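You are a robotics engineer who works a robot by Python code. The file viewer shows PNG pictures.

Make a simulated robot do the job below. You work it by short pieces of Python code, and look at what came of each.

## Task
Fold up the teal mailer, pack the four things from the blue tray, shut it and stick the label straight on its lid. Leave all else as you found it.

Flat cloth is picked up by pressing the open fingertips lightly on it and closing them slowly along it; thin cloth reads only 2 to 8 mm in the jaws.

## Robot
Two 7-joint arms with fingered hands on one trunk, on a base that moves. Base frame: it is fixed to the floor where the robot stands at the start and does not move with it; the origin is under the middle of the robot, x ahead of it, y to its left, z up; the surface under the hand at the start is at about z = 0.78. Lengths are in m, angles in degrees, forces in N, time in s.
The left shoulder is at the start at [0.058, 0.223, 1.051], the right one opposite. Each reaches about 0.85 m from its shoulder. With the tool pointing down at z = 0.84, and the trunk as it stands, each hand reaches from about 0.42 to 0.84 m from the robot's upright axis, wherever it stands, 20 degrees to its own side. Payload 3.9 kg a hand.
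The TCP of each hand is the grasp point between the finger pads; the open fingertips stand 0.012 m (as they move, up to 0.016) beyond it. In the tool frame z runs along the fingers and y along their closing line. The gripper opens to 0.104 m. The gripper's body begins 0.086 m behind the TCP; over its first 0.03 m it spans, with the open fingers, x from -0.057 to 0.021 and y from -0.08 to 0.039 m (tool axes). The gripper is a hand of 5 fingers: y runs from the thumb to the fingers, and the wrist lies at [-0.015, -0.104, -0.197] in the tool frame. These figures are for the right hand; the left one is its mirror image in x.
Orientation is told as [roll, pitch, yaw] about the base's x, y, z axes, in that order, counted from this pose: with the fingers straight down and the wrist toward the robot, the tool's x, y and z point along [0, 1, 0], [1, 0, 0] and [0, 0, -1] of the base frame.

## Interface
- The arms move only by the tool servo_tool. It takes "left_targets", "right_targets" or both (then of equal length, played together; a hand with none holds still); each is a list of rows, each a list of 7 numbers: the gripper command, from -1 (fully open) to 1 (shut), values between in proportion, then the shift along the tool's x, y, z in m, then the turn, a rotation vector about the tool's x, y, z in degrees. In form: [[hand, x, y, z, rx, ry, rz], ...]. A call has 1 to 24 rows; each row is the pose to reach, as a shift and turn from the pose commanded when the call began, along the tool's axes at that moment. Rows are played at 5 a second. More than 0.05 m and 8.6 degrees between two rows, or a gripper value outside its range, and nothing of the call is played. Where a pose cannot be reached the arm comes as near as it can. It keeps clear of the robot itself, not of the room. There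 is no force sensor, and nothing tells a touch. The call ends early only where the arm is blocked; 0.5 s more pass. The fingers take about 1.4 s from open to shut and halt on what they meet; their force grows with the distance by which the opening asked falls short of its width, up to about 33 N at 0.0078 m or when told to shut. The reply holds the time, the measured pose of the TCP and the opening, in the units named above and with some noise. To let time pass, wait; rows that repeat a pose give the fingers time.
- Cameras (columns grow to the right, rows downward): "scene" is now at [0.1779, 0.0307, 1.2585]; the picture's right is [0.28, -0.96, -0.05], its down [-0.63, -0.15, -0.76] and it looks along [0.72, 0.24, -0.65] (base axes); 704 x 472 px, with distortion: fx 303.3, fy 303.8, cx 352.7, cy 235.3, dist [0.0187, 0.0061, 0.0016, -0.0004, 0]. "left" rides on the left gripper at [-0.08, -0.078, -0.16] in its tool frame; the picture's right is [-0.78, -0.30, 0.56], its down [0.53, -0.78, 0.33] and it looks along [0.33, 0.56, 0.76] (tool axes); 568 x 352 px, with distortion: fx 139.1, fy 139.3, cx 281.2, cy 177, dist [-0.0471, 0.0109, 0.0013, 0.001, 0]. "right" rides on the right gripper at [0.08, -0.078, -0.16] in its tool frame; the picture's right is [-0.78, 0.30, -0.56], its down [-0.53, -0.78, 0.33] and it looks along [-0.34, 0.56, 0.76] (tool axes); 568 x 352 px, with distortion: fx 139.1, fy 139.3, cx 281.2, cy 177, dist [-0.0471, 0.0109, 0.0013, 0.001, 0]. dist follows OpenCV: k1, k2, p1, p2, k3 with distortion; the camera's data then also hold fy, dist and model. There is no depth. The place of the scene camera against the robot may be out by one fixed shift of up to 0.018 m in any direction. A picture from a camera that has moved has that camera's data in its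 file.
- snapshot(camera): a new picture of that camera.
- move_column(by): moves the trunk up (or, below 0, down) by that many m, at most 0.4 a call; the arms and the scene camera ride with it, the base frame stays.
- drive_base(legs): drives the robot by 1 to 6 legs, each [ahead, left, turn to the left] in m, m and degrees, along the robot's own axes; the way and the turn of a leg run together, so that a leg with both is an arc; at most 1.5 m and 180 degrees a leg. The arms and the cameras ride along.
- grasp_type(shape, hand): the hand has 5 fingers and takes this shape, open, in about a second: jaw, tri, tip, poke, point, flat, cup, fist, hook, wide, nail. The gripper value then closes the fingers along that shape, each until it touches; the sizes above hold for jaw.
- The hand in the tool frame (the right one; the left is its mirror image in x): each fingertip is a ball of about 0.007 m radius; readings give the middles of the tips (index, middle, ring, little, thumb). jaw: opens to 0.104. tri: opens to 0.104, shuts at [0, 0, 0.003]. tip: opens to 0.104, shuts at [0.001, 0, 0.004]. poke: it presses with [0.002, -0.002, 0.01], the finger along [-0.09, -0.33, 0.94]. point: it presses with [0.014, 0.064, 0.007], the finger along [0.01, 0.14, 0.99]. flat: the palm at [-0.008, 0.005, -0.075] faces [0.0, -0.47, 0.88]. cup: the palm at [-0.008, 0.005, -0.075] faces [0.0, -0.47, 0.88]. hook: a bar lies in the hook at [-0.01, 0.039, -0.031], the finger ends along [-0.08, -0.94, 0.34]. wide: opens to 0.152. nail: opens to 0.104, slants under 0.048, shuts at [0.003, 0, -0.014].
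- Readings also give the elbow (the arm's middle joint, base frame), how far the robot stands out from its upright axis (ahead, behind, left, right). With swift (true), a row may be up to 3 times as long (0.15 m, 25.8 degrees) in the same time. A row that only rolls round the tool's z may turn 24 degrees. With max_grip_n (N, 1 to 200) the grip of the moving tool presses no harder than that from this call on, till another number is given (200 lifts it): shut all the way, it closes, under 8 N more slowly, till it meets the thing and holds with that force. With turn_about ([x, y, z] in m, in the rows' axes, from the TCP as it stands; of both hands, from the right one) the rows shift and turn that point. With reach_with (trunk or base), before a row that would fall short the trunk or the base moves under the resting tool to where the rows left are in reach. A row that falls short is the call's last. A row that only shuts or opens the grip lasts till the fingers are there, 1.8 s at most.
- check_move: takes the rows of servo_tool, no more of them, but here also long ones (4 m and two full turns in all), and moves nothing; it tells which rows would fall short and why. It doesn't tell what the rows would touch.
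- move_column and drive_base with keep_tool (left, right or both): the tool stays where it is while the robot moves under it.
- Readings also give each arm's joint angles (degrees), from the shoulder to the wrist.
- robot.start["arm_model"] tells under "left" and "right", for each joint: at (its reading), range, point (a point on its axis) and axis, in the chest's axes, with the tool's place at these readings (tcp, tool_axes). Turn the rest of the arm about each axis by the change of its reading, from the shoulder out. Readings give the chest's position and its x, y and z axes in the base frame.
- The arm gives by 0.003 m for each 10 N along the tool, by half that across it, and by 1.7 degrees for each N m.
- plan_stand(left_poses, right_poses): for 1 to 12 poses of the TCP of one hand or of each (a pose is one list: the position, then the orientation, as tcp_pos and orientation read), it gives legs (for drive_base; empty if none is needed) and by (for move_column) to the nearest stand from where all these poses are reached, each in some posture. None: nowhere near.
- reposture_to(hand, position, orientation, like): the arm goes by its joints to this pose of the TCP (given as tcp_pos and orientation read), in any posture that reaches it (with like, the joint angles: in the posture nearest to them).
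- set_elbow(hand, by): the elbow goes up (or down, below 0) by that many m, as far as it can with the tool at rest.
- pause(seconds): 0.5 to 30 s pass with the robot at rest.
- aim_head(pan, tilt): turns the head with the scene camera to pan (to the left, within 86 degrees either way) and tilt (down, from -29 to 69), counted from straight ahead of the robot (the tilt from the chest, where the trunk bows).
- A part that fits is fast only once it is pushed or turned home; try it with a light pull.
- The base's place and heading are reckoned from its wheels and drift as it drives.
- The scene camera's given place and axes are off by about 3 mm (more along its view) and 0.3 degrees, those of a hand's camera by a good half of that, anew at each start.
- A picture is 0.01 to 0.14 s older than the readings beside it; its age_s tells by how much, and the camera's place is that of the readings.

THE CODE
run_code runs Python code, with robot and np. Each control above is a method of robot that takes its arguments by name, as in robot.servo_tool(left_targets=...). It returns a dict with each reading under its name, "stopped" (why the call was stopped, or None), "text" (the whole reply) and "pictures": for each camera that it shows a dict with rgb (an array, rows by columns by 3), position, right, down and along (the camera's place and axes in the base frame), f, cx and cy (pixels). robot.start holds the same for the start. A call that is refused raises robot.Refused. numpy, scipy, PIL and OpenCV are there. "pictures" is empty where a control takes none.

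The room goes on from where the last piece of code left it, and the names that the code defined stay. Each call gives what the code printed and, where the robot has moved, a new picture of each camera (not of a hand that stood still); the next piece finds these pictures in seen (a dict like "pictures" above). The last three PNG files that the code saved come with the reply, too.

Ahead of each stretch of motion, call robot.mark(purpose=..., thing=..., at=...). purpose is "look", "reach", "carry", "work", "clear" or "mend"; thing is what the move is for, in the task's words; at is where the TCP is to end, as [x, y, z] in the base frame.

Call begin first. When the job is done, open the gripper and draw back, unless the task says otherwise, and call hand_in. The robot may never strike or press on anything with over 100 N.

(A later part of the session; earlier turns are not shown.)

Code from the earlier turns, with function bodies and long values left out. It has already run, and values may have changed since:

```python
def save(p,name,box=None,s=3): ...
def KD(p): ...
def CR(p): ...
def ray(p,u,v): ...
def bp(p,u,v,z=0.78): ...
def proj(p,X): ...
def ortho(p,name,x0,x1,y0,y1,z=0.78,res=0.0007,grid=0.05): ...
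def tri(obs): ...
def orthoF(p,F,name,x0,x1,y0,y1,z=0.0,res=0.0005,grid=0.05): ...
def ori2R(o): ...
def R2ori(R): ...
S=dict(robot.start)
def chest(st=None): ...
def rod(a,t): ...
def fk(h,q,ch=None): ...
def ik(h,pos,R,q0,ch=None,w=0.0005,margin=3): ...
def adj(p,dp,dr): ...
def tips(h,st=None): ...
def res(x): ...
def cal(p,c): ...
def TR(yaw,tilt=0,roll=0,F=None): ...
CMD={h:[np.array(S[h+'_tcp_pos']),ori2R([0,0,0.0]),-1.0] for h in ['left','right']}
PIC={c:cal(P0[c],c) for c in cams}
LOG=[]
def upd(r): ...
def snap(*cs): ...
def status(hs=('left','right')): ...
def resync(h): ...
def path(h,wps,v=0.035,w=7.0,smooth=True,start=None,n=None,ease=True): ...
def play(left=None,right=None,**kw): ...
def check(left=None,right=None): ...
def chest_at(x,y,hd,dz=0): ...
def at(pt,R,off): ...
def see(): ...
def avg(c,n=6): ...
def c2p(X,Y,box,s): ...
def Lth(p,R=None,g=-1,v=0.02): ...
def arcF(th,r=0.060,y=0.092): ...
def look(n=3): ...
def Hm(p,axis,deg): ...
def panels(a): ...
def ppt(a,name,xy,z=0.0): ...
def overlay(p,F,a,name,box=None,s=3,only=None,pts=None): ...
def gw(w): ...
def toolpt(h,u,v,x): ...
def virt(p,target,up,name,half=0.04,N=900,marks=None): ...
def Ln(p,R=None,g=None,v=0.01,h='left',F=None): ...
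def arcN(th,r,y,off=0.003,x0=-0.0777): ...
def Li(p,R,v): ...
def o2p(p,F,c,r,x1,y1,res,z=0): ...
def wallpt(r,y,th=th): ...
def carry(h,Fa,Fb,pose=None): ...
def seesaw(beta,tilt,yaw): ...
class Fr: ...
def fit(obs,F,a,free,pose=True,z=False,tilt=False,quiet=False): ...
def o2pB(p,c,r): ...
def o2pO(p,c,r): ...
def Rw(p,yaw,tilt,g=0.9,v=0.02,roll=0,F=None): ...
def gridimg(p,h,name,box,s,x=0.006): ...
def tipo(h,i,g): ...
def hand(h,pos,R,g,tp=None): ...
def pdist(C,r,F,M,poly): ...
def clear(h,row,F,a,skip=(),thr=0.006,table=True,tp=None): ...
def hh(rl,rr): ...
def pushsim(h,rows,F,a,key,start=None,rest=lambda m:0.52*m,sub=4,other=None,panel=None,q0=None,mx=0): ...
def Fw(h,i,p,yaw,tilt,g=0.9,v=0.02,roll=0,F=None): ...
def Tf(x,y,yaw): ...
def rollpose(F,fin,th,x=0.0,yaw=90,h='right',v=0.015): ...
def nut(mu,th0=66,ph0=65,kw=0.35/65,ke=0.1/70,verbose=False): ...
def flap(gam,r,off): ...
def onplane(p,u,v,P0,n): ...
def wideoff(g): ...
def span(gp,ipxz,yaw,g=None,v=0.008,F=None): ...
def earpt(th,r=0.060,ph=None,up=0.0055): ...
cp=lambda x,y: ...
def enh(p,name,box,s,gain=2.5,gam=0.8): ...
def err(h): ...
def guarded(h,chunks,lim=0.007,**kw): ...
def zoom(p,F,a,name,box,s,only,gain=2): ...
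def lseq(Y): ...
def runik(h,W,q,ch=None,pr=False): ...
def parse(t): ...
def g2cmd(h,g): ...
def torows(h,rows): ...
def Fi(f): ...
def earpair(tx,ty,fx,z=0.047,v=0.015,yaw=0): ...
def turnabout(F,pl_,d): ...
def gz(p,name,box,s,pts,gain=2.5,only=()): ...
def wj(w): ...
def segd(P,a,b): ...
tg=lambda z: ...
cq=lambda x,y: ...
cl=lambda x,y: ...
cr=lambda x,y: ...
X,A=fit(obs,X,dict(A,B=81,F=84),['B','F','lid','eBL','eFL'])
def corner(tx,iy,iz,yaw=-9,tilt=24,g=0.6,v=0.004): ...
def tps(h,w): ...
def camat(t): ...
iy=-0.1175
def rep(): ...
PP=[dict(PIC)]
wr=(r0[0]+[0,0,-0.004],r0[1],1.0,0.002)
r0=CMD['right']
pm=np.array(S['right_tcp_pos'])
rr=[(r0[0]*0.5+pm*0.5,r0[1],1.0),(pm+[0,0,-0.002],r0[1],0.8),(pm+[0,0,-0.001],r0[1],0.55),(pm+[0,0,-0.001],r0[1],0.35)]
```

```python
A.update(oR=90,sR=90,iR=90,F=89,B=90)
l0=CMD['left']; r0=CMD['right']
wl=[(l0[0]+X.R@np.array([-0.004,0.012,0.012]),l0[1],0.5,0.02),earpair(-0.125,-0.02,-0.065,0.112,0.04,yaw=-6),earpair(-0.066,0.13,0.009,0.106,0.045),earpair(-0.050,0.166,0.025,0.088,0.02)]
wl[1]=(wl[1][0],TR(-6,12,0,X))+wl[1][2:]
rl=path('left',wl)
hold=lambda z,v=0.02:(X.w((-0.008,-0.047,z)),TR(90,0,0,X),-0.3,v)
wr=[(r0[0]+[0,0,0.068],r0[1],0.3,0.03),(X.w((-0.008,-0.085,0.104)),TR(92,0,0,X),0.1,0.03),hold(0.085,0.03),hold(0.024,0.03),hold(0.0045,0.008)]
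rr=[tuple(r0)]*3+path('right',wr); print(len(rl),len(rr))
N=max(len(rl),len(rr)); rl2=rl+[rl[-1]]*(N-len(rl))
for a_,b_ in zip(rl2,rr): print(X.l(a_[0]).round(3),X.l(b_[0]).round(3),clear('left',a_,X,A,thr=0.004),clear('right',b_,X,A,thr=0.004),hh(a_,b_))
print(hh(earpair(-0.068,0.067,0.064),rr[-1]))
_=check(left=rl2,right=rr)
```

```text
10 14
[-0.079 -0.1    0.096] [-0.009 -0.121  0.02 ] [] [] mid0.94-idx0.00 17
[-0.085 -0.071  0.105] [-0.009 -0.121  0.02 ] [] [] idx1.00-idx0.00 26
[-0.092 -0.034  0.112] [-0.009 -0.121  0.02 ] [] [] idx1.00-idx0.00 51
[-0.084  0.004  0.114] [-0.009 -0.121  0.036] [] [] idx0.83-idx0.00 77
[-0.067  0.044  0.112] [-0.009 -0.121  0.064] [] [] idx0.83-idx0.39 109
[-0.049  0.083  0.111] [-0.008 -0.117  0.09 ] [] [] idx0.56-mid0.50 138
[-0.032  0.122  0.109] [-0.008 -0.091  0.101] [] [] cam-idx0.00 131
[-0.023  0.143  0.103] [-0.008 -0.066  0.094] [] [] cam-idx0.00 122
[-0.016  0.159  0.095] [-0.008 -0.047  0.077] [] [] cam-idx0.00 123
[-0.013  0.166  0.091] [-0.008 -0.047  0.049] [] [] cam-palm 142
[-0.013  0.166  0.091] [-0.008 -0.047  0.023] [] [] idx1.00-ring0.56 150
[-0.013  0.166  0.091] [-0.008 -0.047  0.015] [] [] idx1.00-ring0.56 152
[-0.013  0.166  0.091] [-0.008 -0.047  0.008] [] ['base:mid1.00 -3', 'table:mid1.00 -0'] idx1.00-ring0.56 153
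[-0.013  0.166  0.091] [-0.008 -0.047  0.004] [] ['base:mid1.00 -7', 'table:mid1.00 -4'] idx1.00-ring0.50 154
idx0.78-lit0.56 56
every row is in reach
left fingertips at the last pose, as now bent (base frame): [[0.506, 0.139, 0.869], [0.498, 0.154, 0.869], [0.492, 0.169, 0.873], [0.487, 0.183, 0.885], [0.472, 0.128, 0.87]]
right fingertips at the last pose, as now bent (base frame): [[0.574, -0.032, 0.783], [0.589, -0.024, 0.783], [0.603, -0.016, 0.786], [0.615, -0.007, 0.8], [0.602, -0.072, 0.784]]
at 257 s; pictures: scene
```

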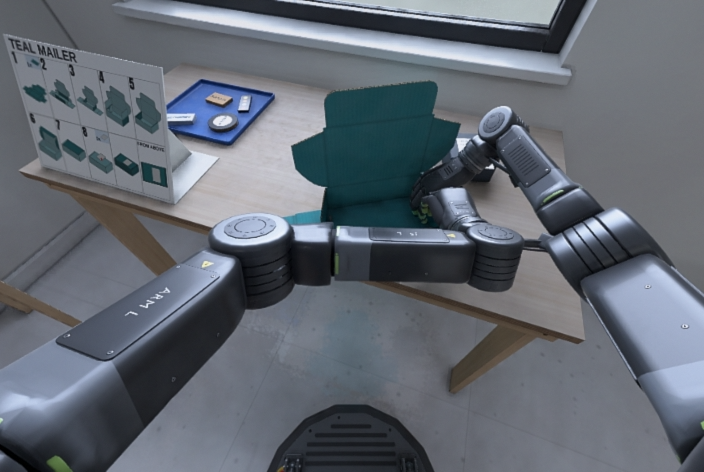

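```python
robot.mark(purpose='reach',thing='teal mailer: hold the floor, left ears',at=rr[-1][0].tolist())
play(left=rl2,right=rr,max_grip_n=200); status(); look(6); _=avg('left',12)
print(X.l(tips('left')).round(3),X.l(tips('right')).round(3))
overlay(PIC['scene'],X,A,'a.png',(250,60,490,290),5,only=['dL','dR','lid','F','iL','eFL','eBL'])
zoom(PIC['left'],X,A,'b.png',(200,40,568,340),3.2,['F','B','eFL','eBL','iL','dL'],2.5)
zoom(PIC['right'],X,A,'c.png',(180,40,420,280),4.5,['oR','F','B','eBL','eFL','iL'],2.5)
```

```text
left B [-0.0948  0.0812  0.0937] ori [0.0, 0.4, 27.1] err [-0.  -1.   0.4] 0.4 deg w 0.0595 wide q [71.3, 29.3, -79.3, 106.3, 35.3, -91.5, 83.8]
right B [-0.0475 -0.1217  0.0143] ori [0.1, -0.1, 117.4] err [-0.6  4.   7.5] 0.2 deg w 0.0683 jaw q [60.4, 16.7, -45.8, 49.1, 82.3, -86.6, -83.1]
t 261.4 stopped None chest [0.0107, -0.087, 1.1608]
[[ 0.024  0.16   0.087]
 [ 0.023  0.176  0.087]
 [ 0.025  0.193  0.091]
 [ 0.027  0.207  0.104]
 [-0.051  0.165  0.089]] [[-0.012 -0.002  0.009]
 [ 0.004 -0.003  0.008]
 [ 0.021 -0.002  0.011]
 [ 0.035  0.     0.026]
 [-0.008 -0.085  0.009]]
at 261 s; pictures: scene, right, left, a.png, b.png, c.png
```

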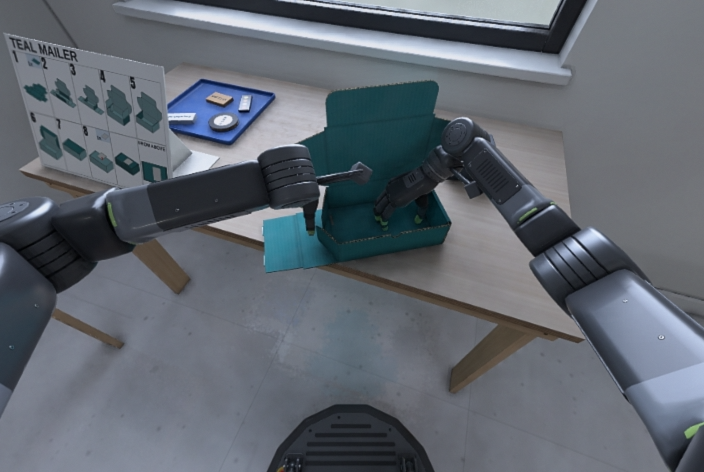

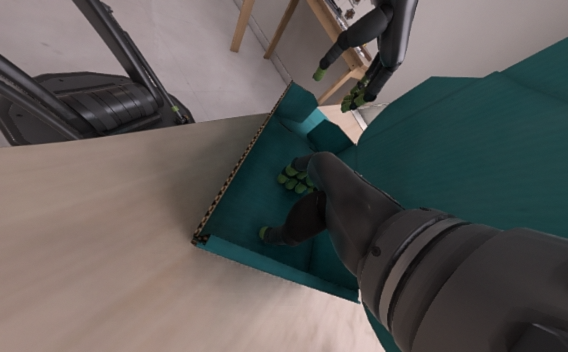

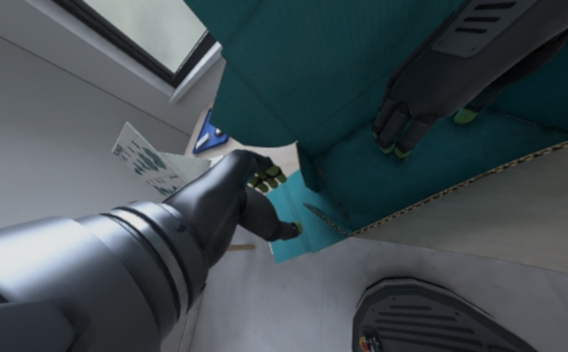

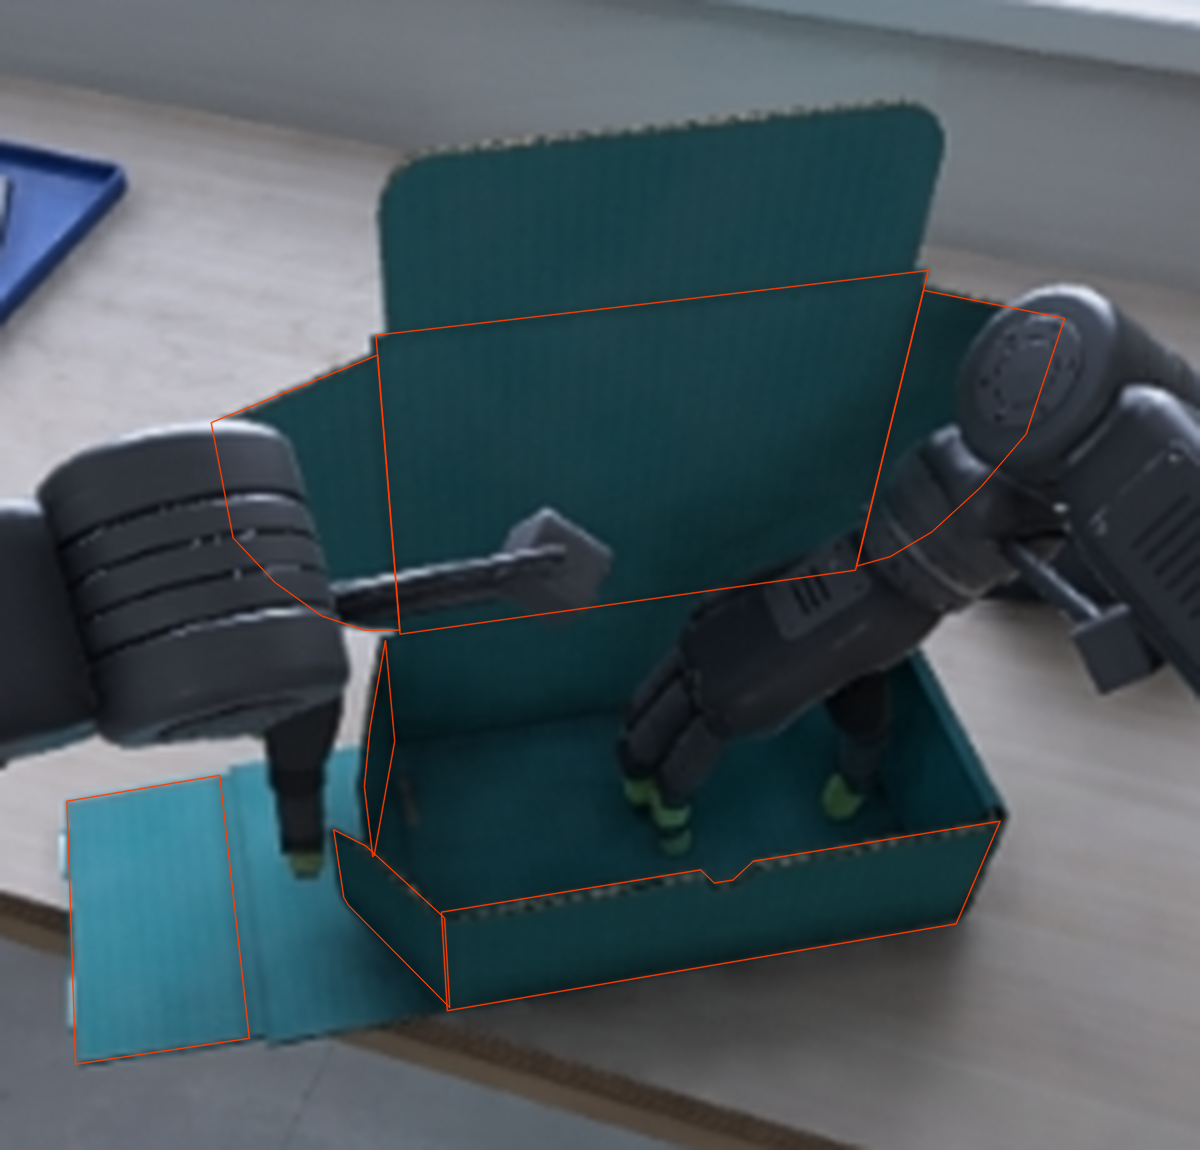

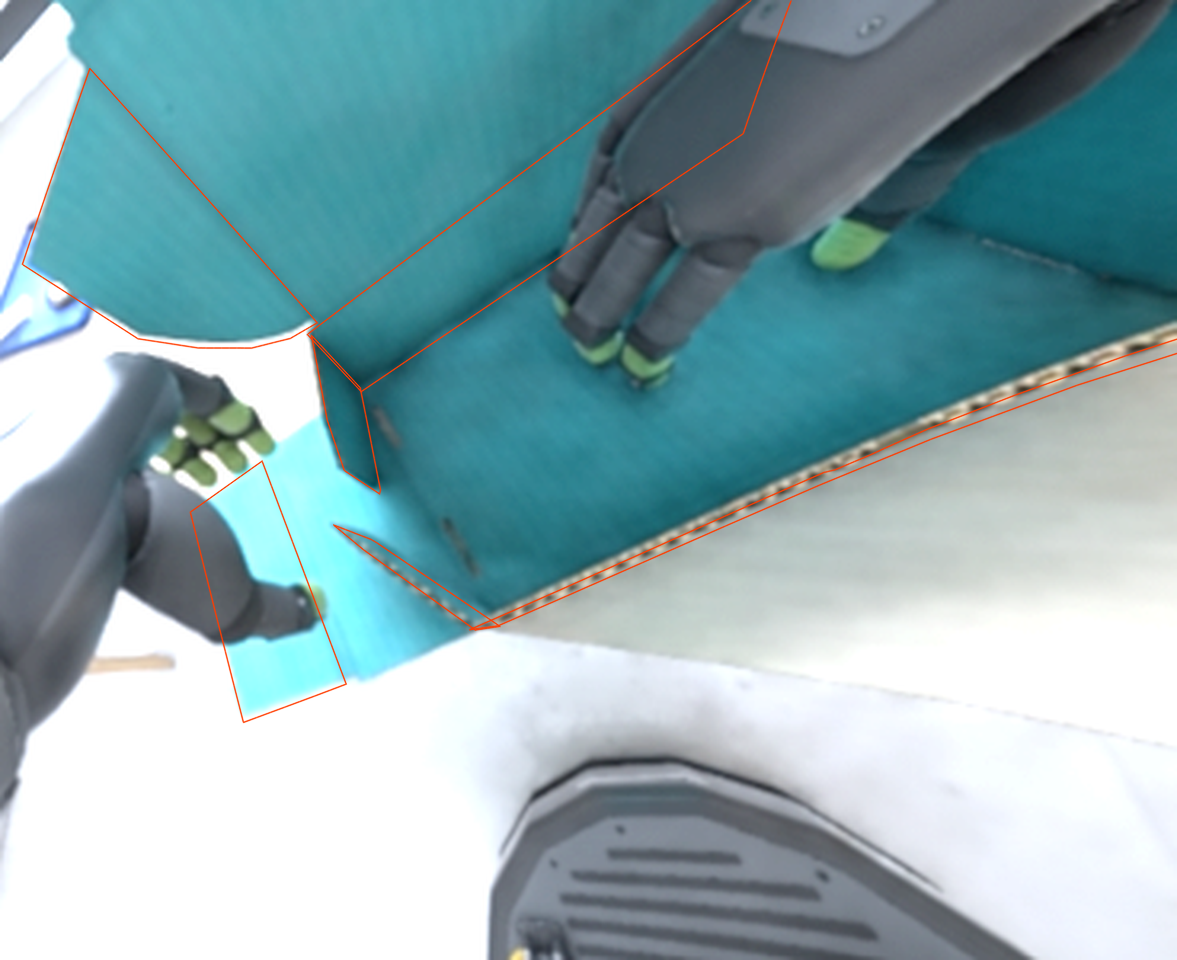

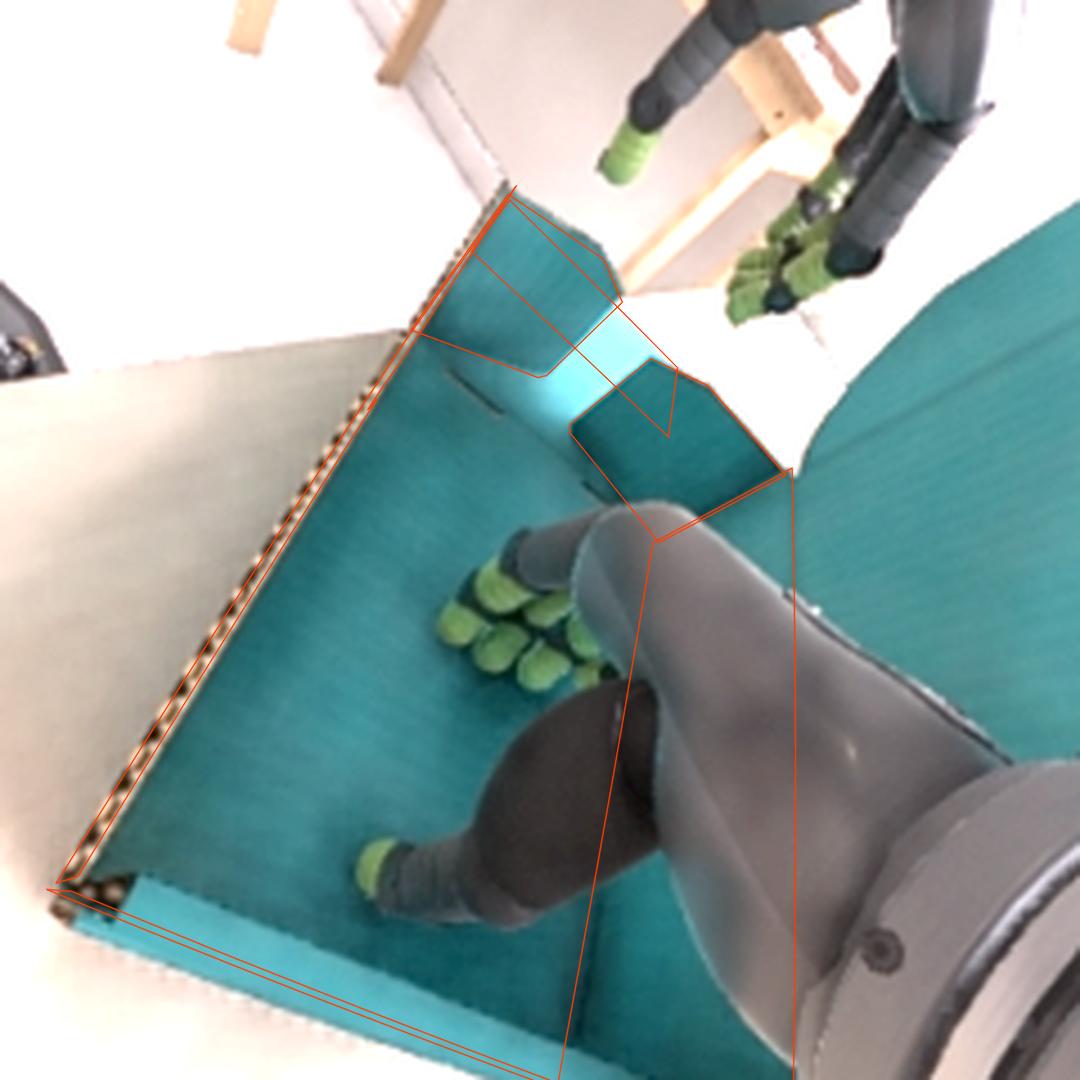

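```python
g0=CMD['left'][2]
def ep(cx,y,z=0.044,v=0.015,g=None): return (X.w((cx,y,z+0.003)),TR(0,0,0,X),g0 if g is None else g,v)
r1=path('left',[ep(-0.0125,0.164,0.046,0.022),ep(-0.003,0.148,v=0.015),ep(0,0.126),ep(0,0.100)])
r2=path('left',[earpair(-0.048,0.080,0.047,0.044,0.013),earpair(-0.0655,0.068,0.063,0.044,0.008)],start=r1[-1],n=4,ease=False)
print([round(r[2],2) for r in r1+r2])
a=pushsim('left',r1+r2,X,dict(A,eBL=200),'eFL',other=CMD['right'],mx=113)
robot.mark(purpose='work',thing='teal mailer: left ears',at=r2[-1][0].tolist())
play(left=r1+r2); status(); look(4)
print(X.l(tips('left')).round(3),X.l(tips('right')).round(3))
a=dict(A,eFL=173,eBL=174)
overlay(PIC['scene'],X,a,'a.png',(250,60,490,290),5,only=['dL','dR','lid','F','iL','eFL','eBL'])
zoom(PIC['left'],X,a,'b.png',(200,80,450,300),4.5,['F','B','eFL','eBL','iL','dL'],2.5)
zoom(PIC['right'],X,a,'c.png',(180,40,420,280),4.5,['F','B','eBL','eFL'],2.5)
```

```text
[-0.15, -0.15, -0.15, -0.15, -0.15, -0.15, -0.15, -0.15, -0.37, -0.59, -0.89, -1.18]
0 [-0.013  0.165  0.08 ] eFL 59 th1.00 d19 at(-0.157,0.168,-0.027) [] idx1.00-ring0.56 151 ik0 [ 70  29 -80 105  34 -90  84]
1 [-0.012  0.165  0.06 ] eFL 59 th0.89 d15 at(-0.148,0.166,-0.027) [] idx0.89-ring0.56 147 ik0 [ 68  29 -81 104  32 -88  85]
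2 [-0.009  0.159  0.048] eFL 59 th0.78 d8 at(-0.148,0.165,-0.020) [] cam-palm 137 ik0 [ 68  28 -82 101  31 -86  85]
3 [-0.003  0.147  0.047] eFL 66 th0.78 d0 at(-0.146,0.163,-0.013) [] cam-palm 126 ik0 [ 68  25 -82  98  31 -86  84]
4 [-0.001  0.133  0.047] eFL 84 th0.78 d0 at(-0.146,0.158,-0.013) [] idx0.83-ring0.56 116 ik0 [ 68  23 -82  96  31 -86  84]
5 [0.    0.12  0.047] eFL 103 th0.78 d0 at(-0.146,0.156,-0.012) [] idx0.89-lit0.78 103 ik0 [ 69  21 -82  94  31 -86  85]
6 [0.    0.106 0.047] eFL 122 th0.78 d1 at(-0.146,0.158,-0.013) [] idx0.89-lit0.78 89 ik0 [ 69  18 -82  92  30 -86  85]
7 [0.    0.1   0.047] eFL 129 th0.78 d1 at(-0.146,0.160,-0.013) [] idx0.94-lit0.78 83 ik0 [ 69  17 -82  91  30 -86  85]
8 [-0.     0.089  0.047] eFL 143 th0.78 d0 at(-0.146,0.162,-0.013) [] idx0.94-lit0.78 73 ik0 [ 69  15 -83  89  30 -87  85]
9 [-0.001  0.079  0.047] eFL 155 th0.78 d1 at(-0.147,0.165,-0.013) [] idx1.00-lit0.78 63 ik0 [ 69  14 -83  87  30 -87  85]
10 [-0.001  0.074  0.047] eFL 165 th1.00 d1 at(-0.125,0.165,-0.011) [] idx0.78-lit0.56 60 ik0 [ 69  13 -83  86  30 -87  85]
11 [-0.001  0.068  0.047] eFL 175 th1.00 d0 at(-0.125,0.167,-0.011) ['F:th1.00 5'] idx0.72-lit0.56 56 ik0 [ 69  12 -83  85  30 -87  85]
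left B [-0.0638 -0.0124  0.0489] ori [0.0, 0.3, 27.1] err [ 0.5 -0.6 -0.4] 0.3 deg w 0.1103 wide q [69.0, 11.6, -81.9, 86.1, 29.8, -87.4, 84.5]
right B [-0.045  -0.1227  0.0138] ori [0.1, -0.1, 117.3] err [2.  3.7 7. ] 0.2 deg w 0.0586 jaw q [60.6, 16.6, -45.8, 48.9, 82.3, -86.6, -83.1]
t 264.4 stopped None chest [0.012, -0.0856, 1.1594]
[[ 0.058  0.061  0.045]
 [ 0.066  0.078  0.045]
 [ 0.062  0.094  0.048]
 [ 0.058  0.11   0.067]
 [-0.065  0.067  0.048]] [[-0.011 -0.009  0.007]
 [ 0.007 -0.005  0.009]
 [ 0.024 -0.003  0.011]
 [ 0.037 -0.001  0.025]
 [-0.005 -0.081  0.009]]
at 264 s; pictures: scene, right, left, a.png, b.png, c.png
```

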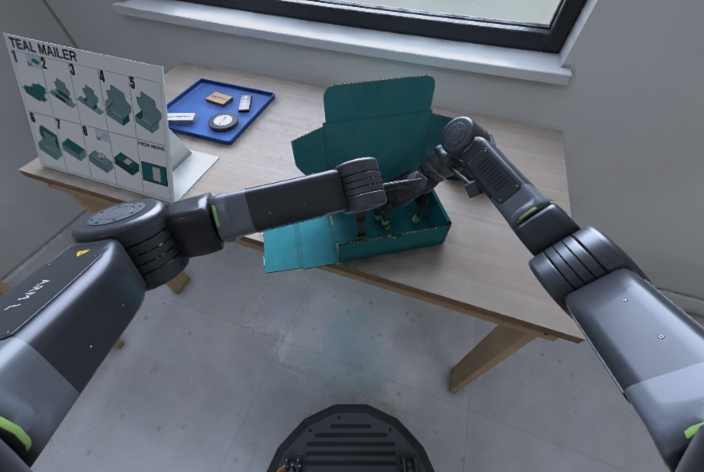

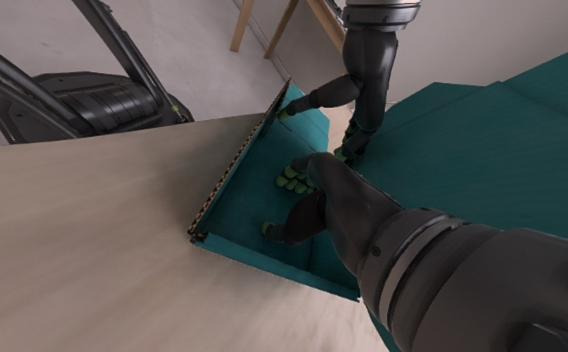

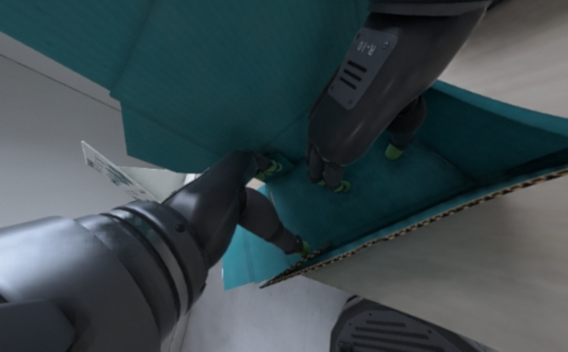

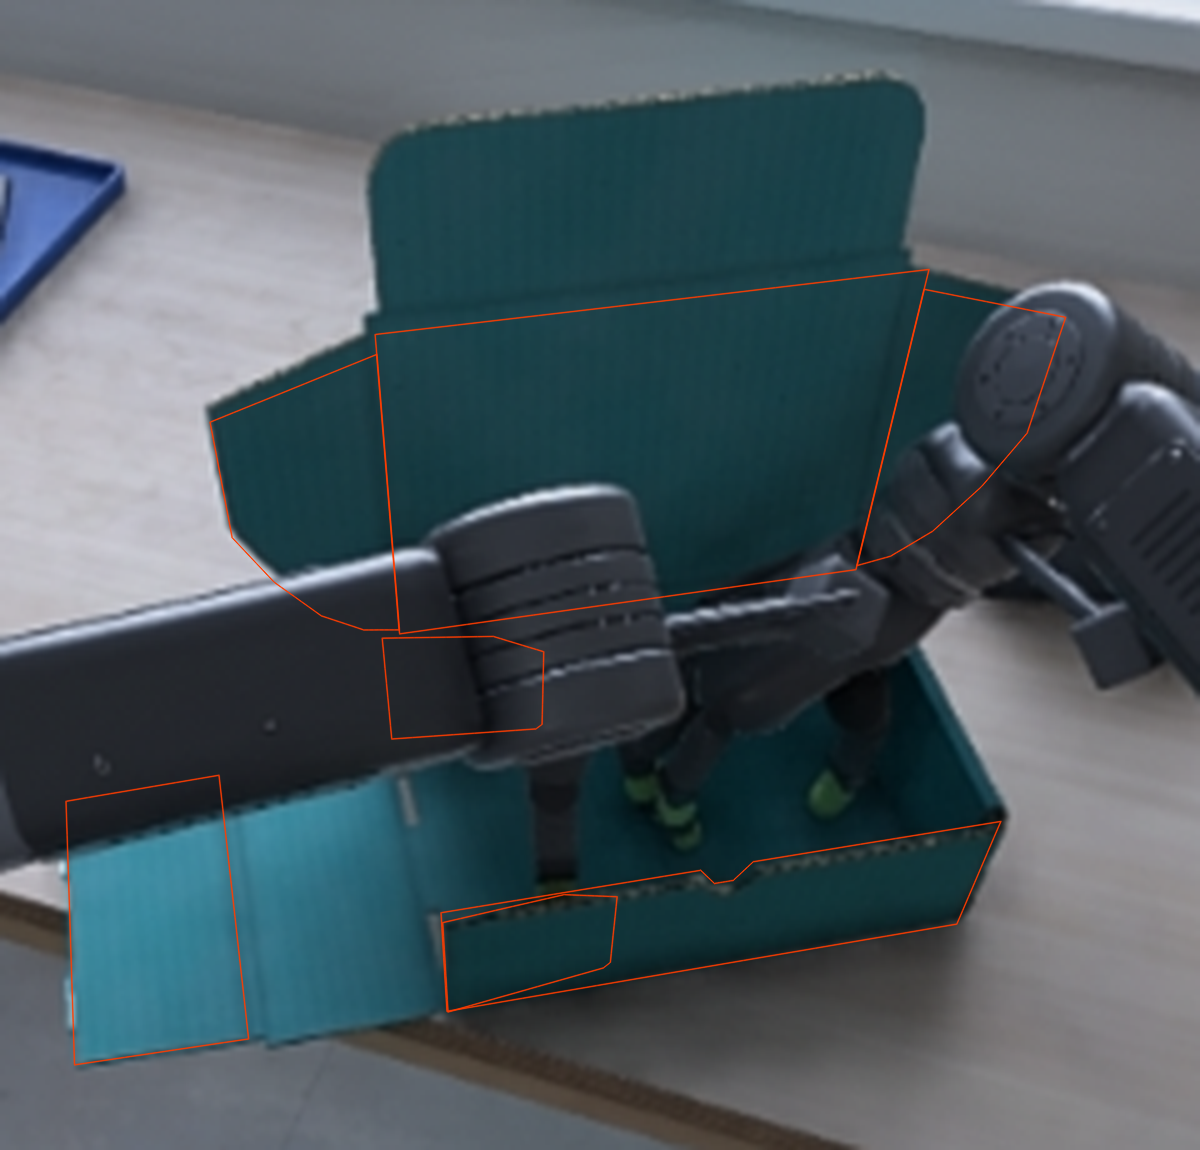

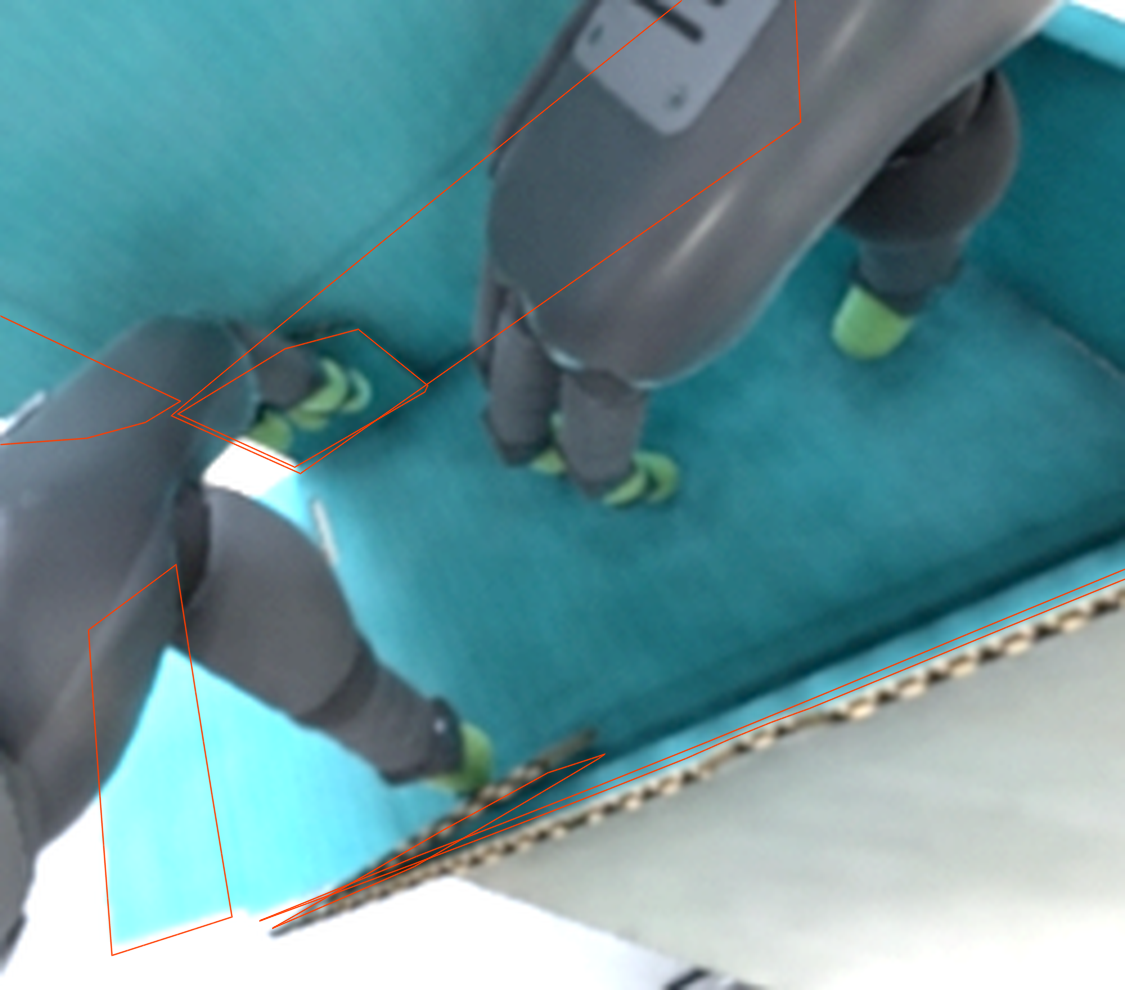

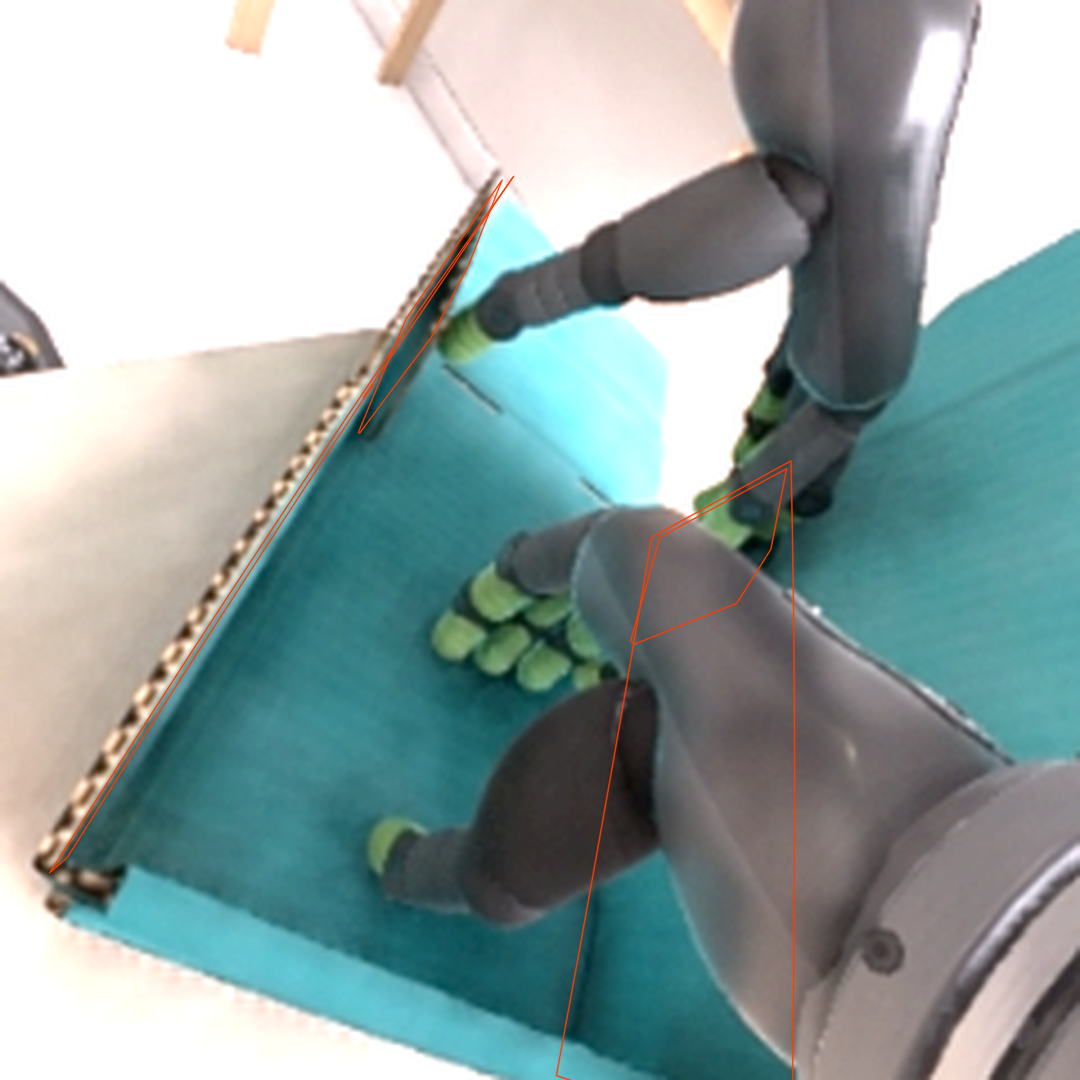

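```python
import inspect
print(A)
status(['left','right']) if False else None
```

```text
{'F': 89, 'B': 90, 'eBR': 90, 'lid': 0.326938820012858, 'eFR': 90, 'oR': 90, 'sR': 90, 'iR': 90, 'eBL': 73.60290680199184, 'eFL': 60.09680978144632}
at 264 s; pictures: none, as the robot has not moved
```

```python
look(3)
status()
print(X.l(tips('left')).round(4)); print(X.l(tips('right')).round(4))
save(PIC['scene'],'a.png',(150,40,550,340),3); save(PIC['left'],'b.png',(0,0,568,352),2); save(PIC['right'],'c.png',(0,0,568,352),2)
```

```text
left B [-0.0638 -0.0124  0.0489] ori [0.0, 0.3, 27.1] err [ 0.5 -0.6 -0.4] 0.3 deg w 0.1103 wide q [69.0, 11.6, -81.9, 86.1, 29.8, -87.4, 84.5]
right B [-0.045  -0.1227  0.0138] ori [0.1, -0.1, 117.3] err [2.  3.7 7. ] 0.2 deg w 0.0586 jaw q [60.6, 16.6, -45.8, 48.9, 82.3, -86.6, -83.1]
t 264.4 stopped None chest [0.012, -0.0856, 1.1594]
[[ 0.0579  0.0613  0.0454]
 [ 0.0656  0.0781  0.0451]
 [ 0.0624  0.0945  0.0483]
 [ 0.0584  0.1097  0.0674]
 [-0.0648  0.0666  0.0481]]
[[-0.011  -0.0092  0.0074]
 [ 0.0067 -0.0054  0.0087]
 [ 0.0235 -0.0034  0.0108]
 [ 0.0369 -0.0011  0.0253]
 [-0.0053 -0.0808  0.0085]]
at 264 s; pictures: a.png, b.png, c.png
```

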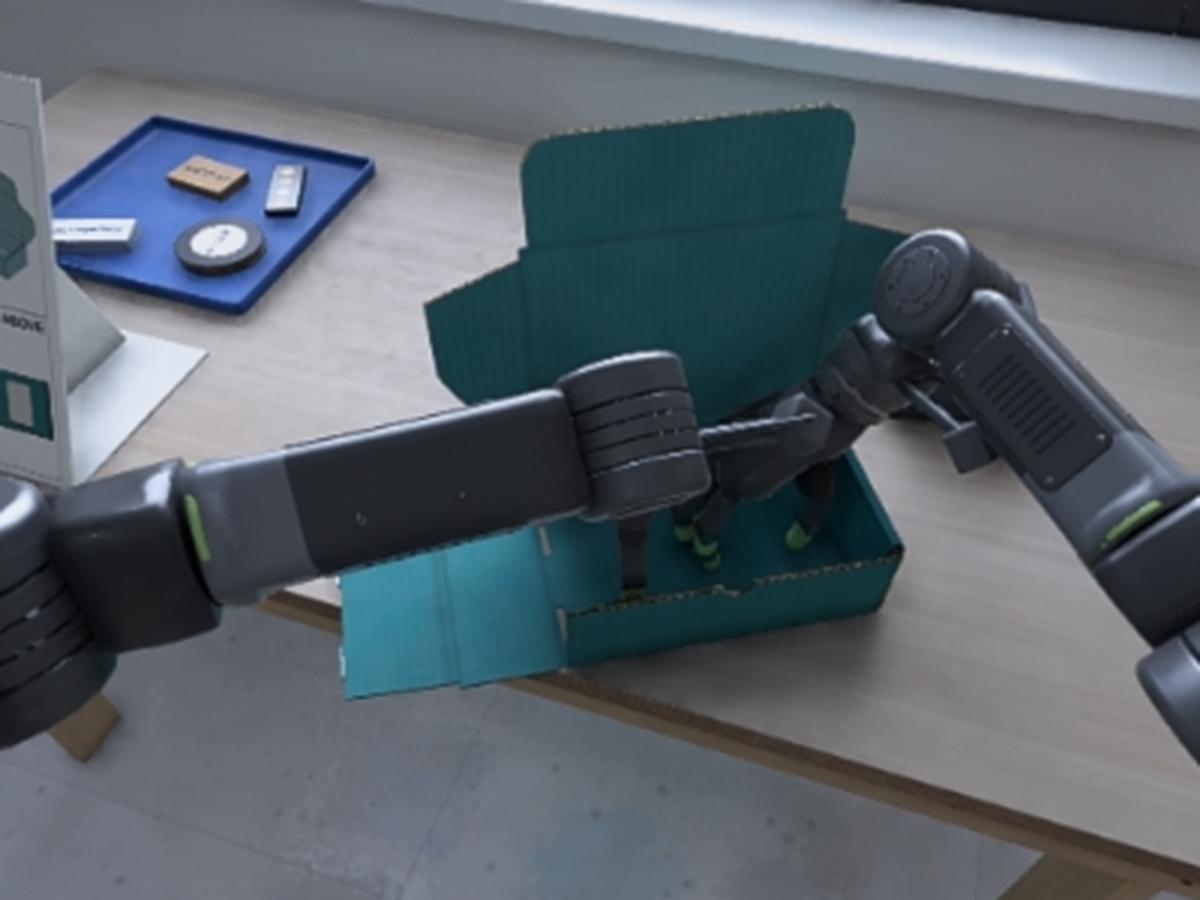

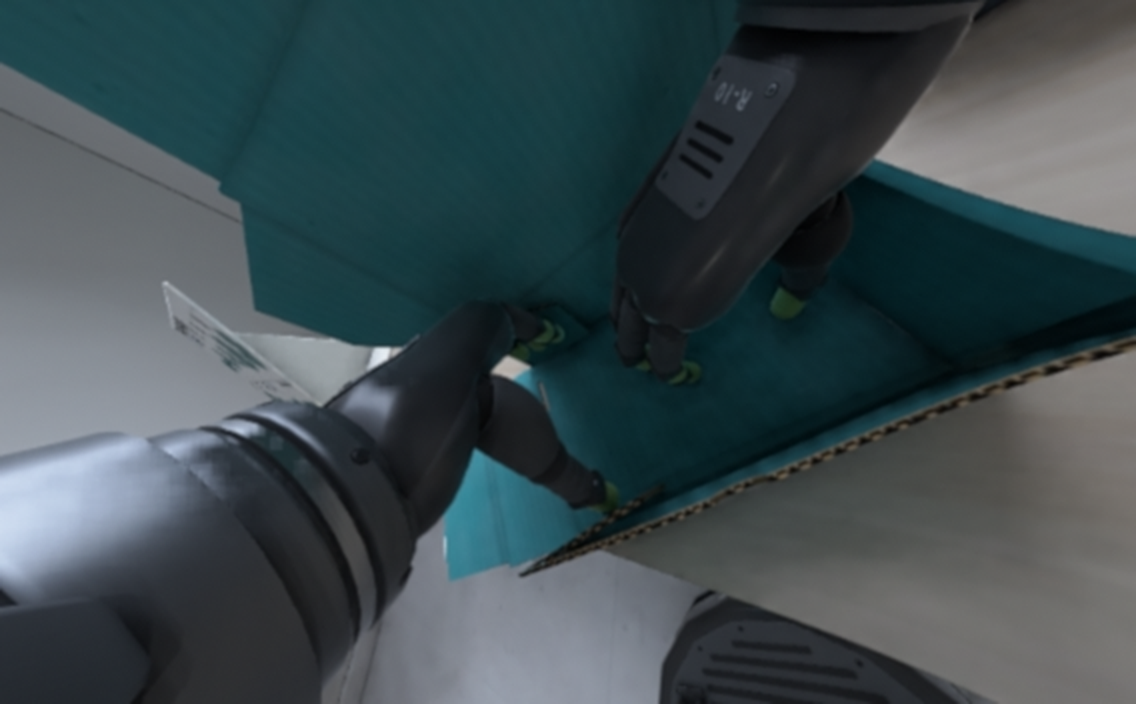

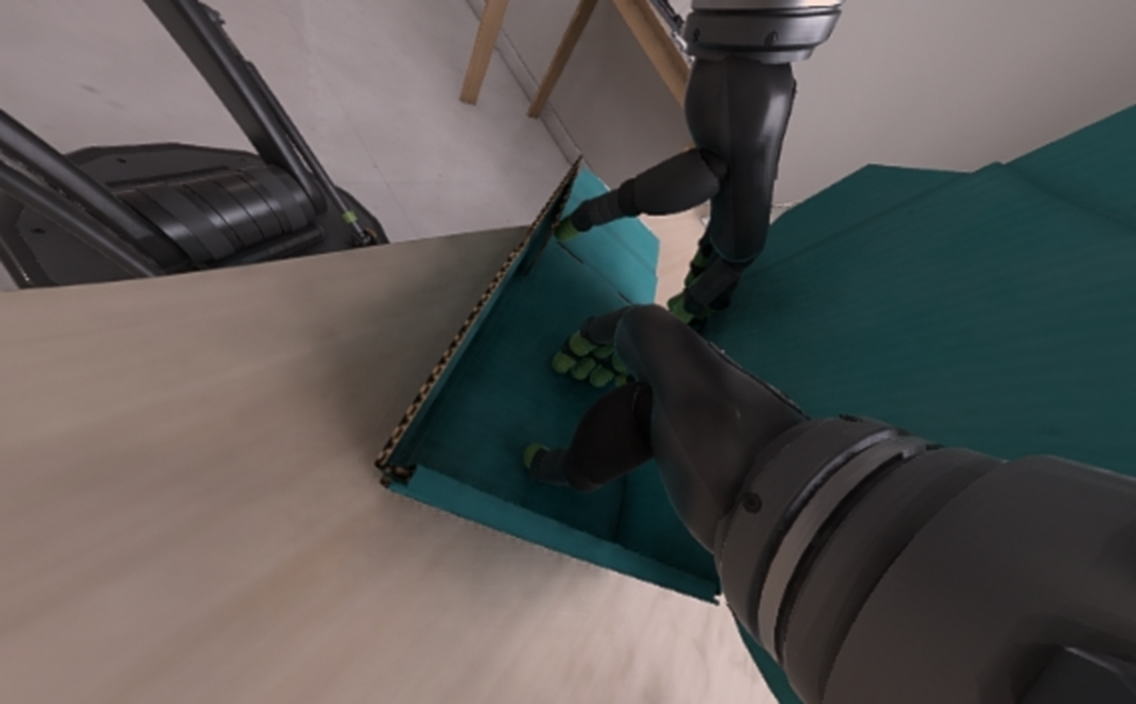

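```python
import linecache,re
ks=sorted([k for k in linecache.cache if re.match(r'code\d+',k)],key=lambda k:int(k[4:]))
h='left'; l0=CMD['left']; Rh=tuple(CMD['right'])
wl=[earpair(-0.054,0.075,0.050,0.062,0.012),earpair(-0.046,0.088,0.036,0.095,0.025),
    Fw(h,1,(0.0,0.17,0.105),-28,14,0.0,v=0.04),Fw(h,1,(-0.035,0.265,0.075),-66,38,0.55,v=0.04),Fw(h,1,(-0.045,0.298,0.03),-87,52,0.8,v=0.035)]
rl=path(h,wl); print(len(rl))
a=dict(A,eFL=90,eBL=90)
q=S['left_joint angles']
card=[np.array([0.515,0.515,0.78]),np.array([0.58,0.51,1.06])]
for r in rl:
    q,e,ea,pts=ik(h,r[0],r[1],q); pts=np.array(pts)
    dc=min(segd(P,*card) for i in range(len(pts)-1) for P in np.linspace(pts[i],pts[i+1],6))
    print(X.l(r[0]).round(3),round(r[2],2),clear(h,r,X,a,thr=0.008),hh(r,Rh),'ik %.0f'%(e*1000),q.round().astype(int),'card %.2f'%dc)
_=check(left=rl)
```

```text
19
[-0.001  0.07   0.053] -1.03 ['eBL:lit1.00 -3'] idx0.89-lit0.56 58 ik 0 [ 69  12 -82  87  30 -88  84] card 0.39
[-0.002  0.075  0.064] -0.74 ['eBL:ring0.94 6'] idx1.00-lit0.56 62 ik 0 [ 70  13 -81  88  31 -89  84] card 0.39
[-0.004  0.083  0.085] -0.45 [] idx1.00-lit0.56 73 ik 0 [ 72  15 -80  92  33 -92  84] card 0.38
[-0.008  0.096  0.098] -0.26 [] idx1.00-ring0.28 89 ik 0 [ 72  18 -79  97  33 -91  82] card 0.38
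[-0.014  0.115  0.099] -0.2 [] idx1.00-ring0.33 103 ik 0 [ 71  24 -80 104  31 -87  80] card 0.38
[-0.021  0.134  0.099] -0.14 [] idx1.00-mid0.28 118 ik 0 [ 71  30 -81 111  28 -82  77] card 0.38
[-0.027  0.154  0.1  ] -0.07 [] idx1.00-mid0.28 133 ik 0 [ 70  37 -82 116  26 -76  74] card 0.38
[-0.034  0.173  0.101] -0.01 [] idx1.00-mid0.28 150 ik 0 [ 69  43 -83 120  23 -68  71] card 0.39
[-0.037  0.189  0.096] 0.07 [] idx1.00-mid0.39 164 ik 0 [ 67  50 -84 123  20 -57  68] card 0.40
[-0.04   0.204  0.091] 0.15 [] idx1.00-mid0.44 178 ik 0 [ 64  56 -85 123  17 -45  66] card 0.38
[-0.042  0.219  0.086] 0.24 [] idx1.00-idx0.50 193 ik 0 [ 62  61 -85 122  13 -33  64] card 0.37
[-0.045  0.235  0.081] 0.32 [] idx1.00-idx0.50 207 ik 0 [ 59  65 -84 120   9 -20  63] card 0.35
[-0.048  0.25   0.075] 0.4 [] idx1.00-idx0.56 223 ik 0 [ 54  68 -81 116   6  -7  62] card 0.34
[-0.05   0.265  0.07 ] 0.49 [] idx1.00-idx0.56 239 ik 0 [ 48  70 -77 111   5   6  59] card 0.32
[-0.053  0.279  0.063] 0.57 [] idx1.00-idx0.56 254 ik 0 [ 46  70 -75 105   5  19  55] card 0.31
[-0.054  0.288  0.051] 0.63 [] idx1.00-idx0.56 263 ik 0 [ 44  68 -76  97   4  32  54] card 0.29
[-0.055  0.296  0.039] 0.7 [] idx1.00-idx0.56 274 ik 0 [ 44  64 -76  88   3  45  53] card 0.27
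[-0.056  0.305  0.027] 0.77 [] mid1.00-idx0.72 283 ik 0 [ 44  60 -77  78   2  57  52] card 0.25
[-0.057  0.309  0.022] 0.8 [] mid1.00-idx0.78 287 ik 0 [ 44  58 -77  74   2  63  51] card 0.24
every row is in reach
left fingertips at the last pose, as now bent (base frame): [[0.398, 0.207, 0.85], [0.414, 0.212, 0.856], [0.427, 0.225, 0.855], [0.431, 0.248, 0.863], [0.362, 0.277, 0.754]]
at 264 s; pictures: scene
```

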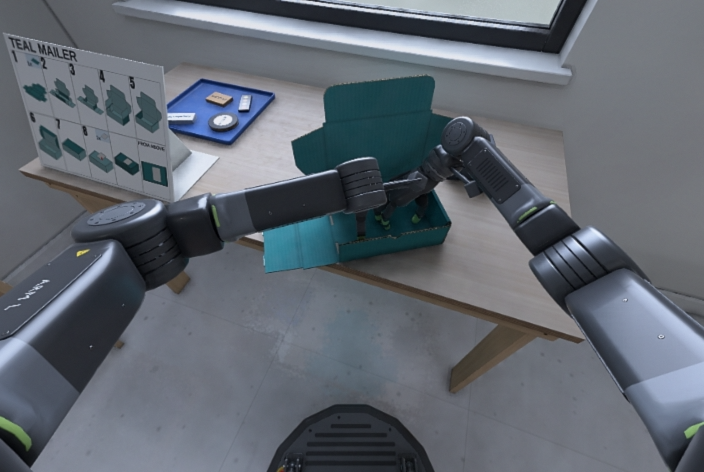

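```python
robot.mark(purpose='reach',thing='teal mailer: left side wall',at=rl[-1][0].tolist())
play(left=rl); status(); look(5)
print(X.l(tips('left')).round(3),X.l(tips('right')).round(3))
a=dict(A,eFL=88,eBL=88)
overlay(PIC['scene'],X,a,'a.png',(230,60,490,300),4.5)
zoom(PIC['left'],X,a,'b.png',(130,20,500,300),3.2,None,1.6)
zoom(PIC['right'],X,a,'c.png',(180,40,420,280),4.5,['F','B','eBL','eFL','oL','iL'],2.5)
```

```text
left B [-0.1669  0.2137  0.0253] ori [-0.1, -52.1, -59.7] err [-1.1  0.1  0.9] 0.1 deg w 0.0104 wide q [40.3, 58.2, -70.8, 74.7, -2.2, 62.7, 53.8]
right B [-0.0448 -0.1214  0.0139] ori [0.0, -0.2, 117.1] err [1.9 5.1 7.1] 0.2 deg w 0.0597 jaw q [60.5, 16.6, -45.7, 48.8, 82.3, -86.5, -83.3]
t 268.9 stopped None chest [0.0113, -0.0839, 1.1599]
[[-0.063  0.299  0.029]
 [-0.046  0.299  0.031]
 [-0.029  0.303  0.034]
 [-0.014  0.312  0.041]
 [-0.058  0.314  0.014]] [[-0.01  -0.006  0.008]
 [ 0.007 -0.004  0.009]
 [ 0.024 -0.002  0.011]
 [ 0.038  0.     0.026]
 [-0.005 -0.08   0.008]]
at 269 s; pictures: scene, left, a.png, b.png, c.png
```

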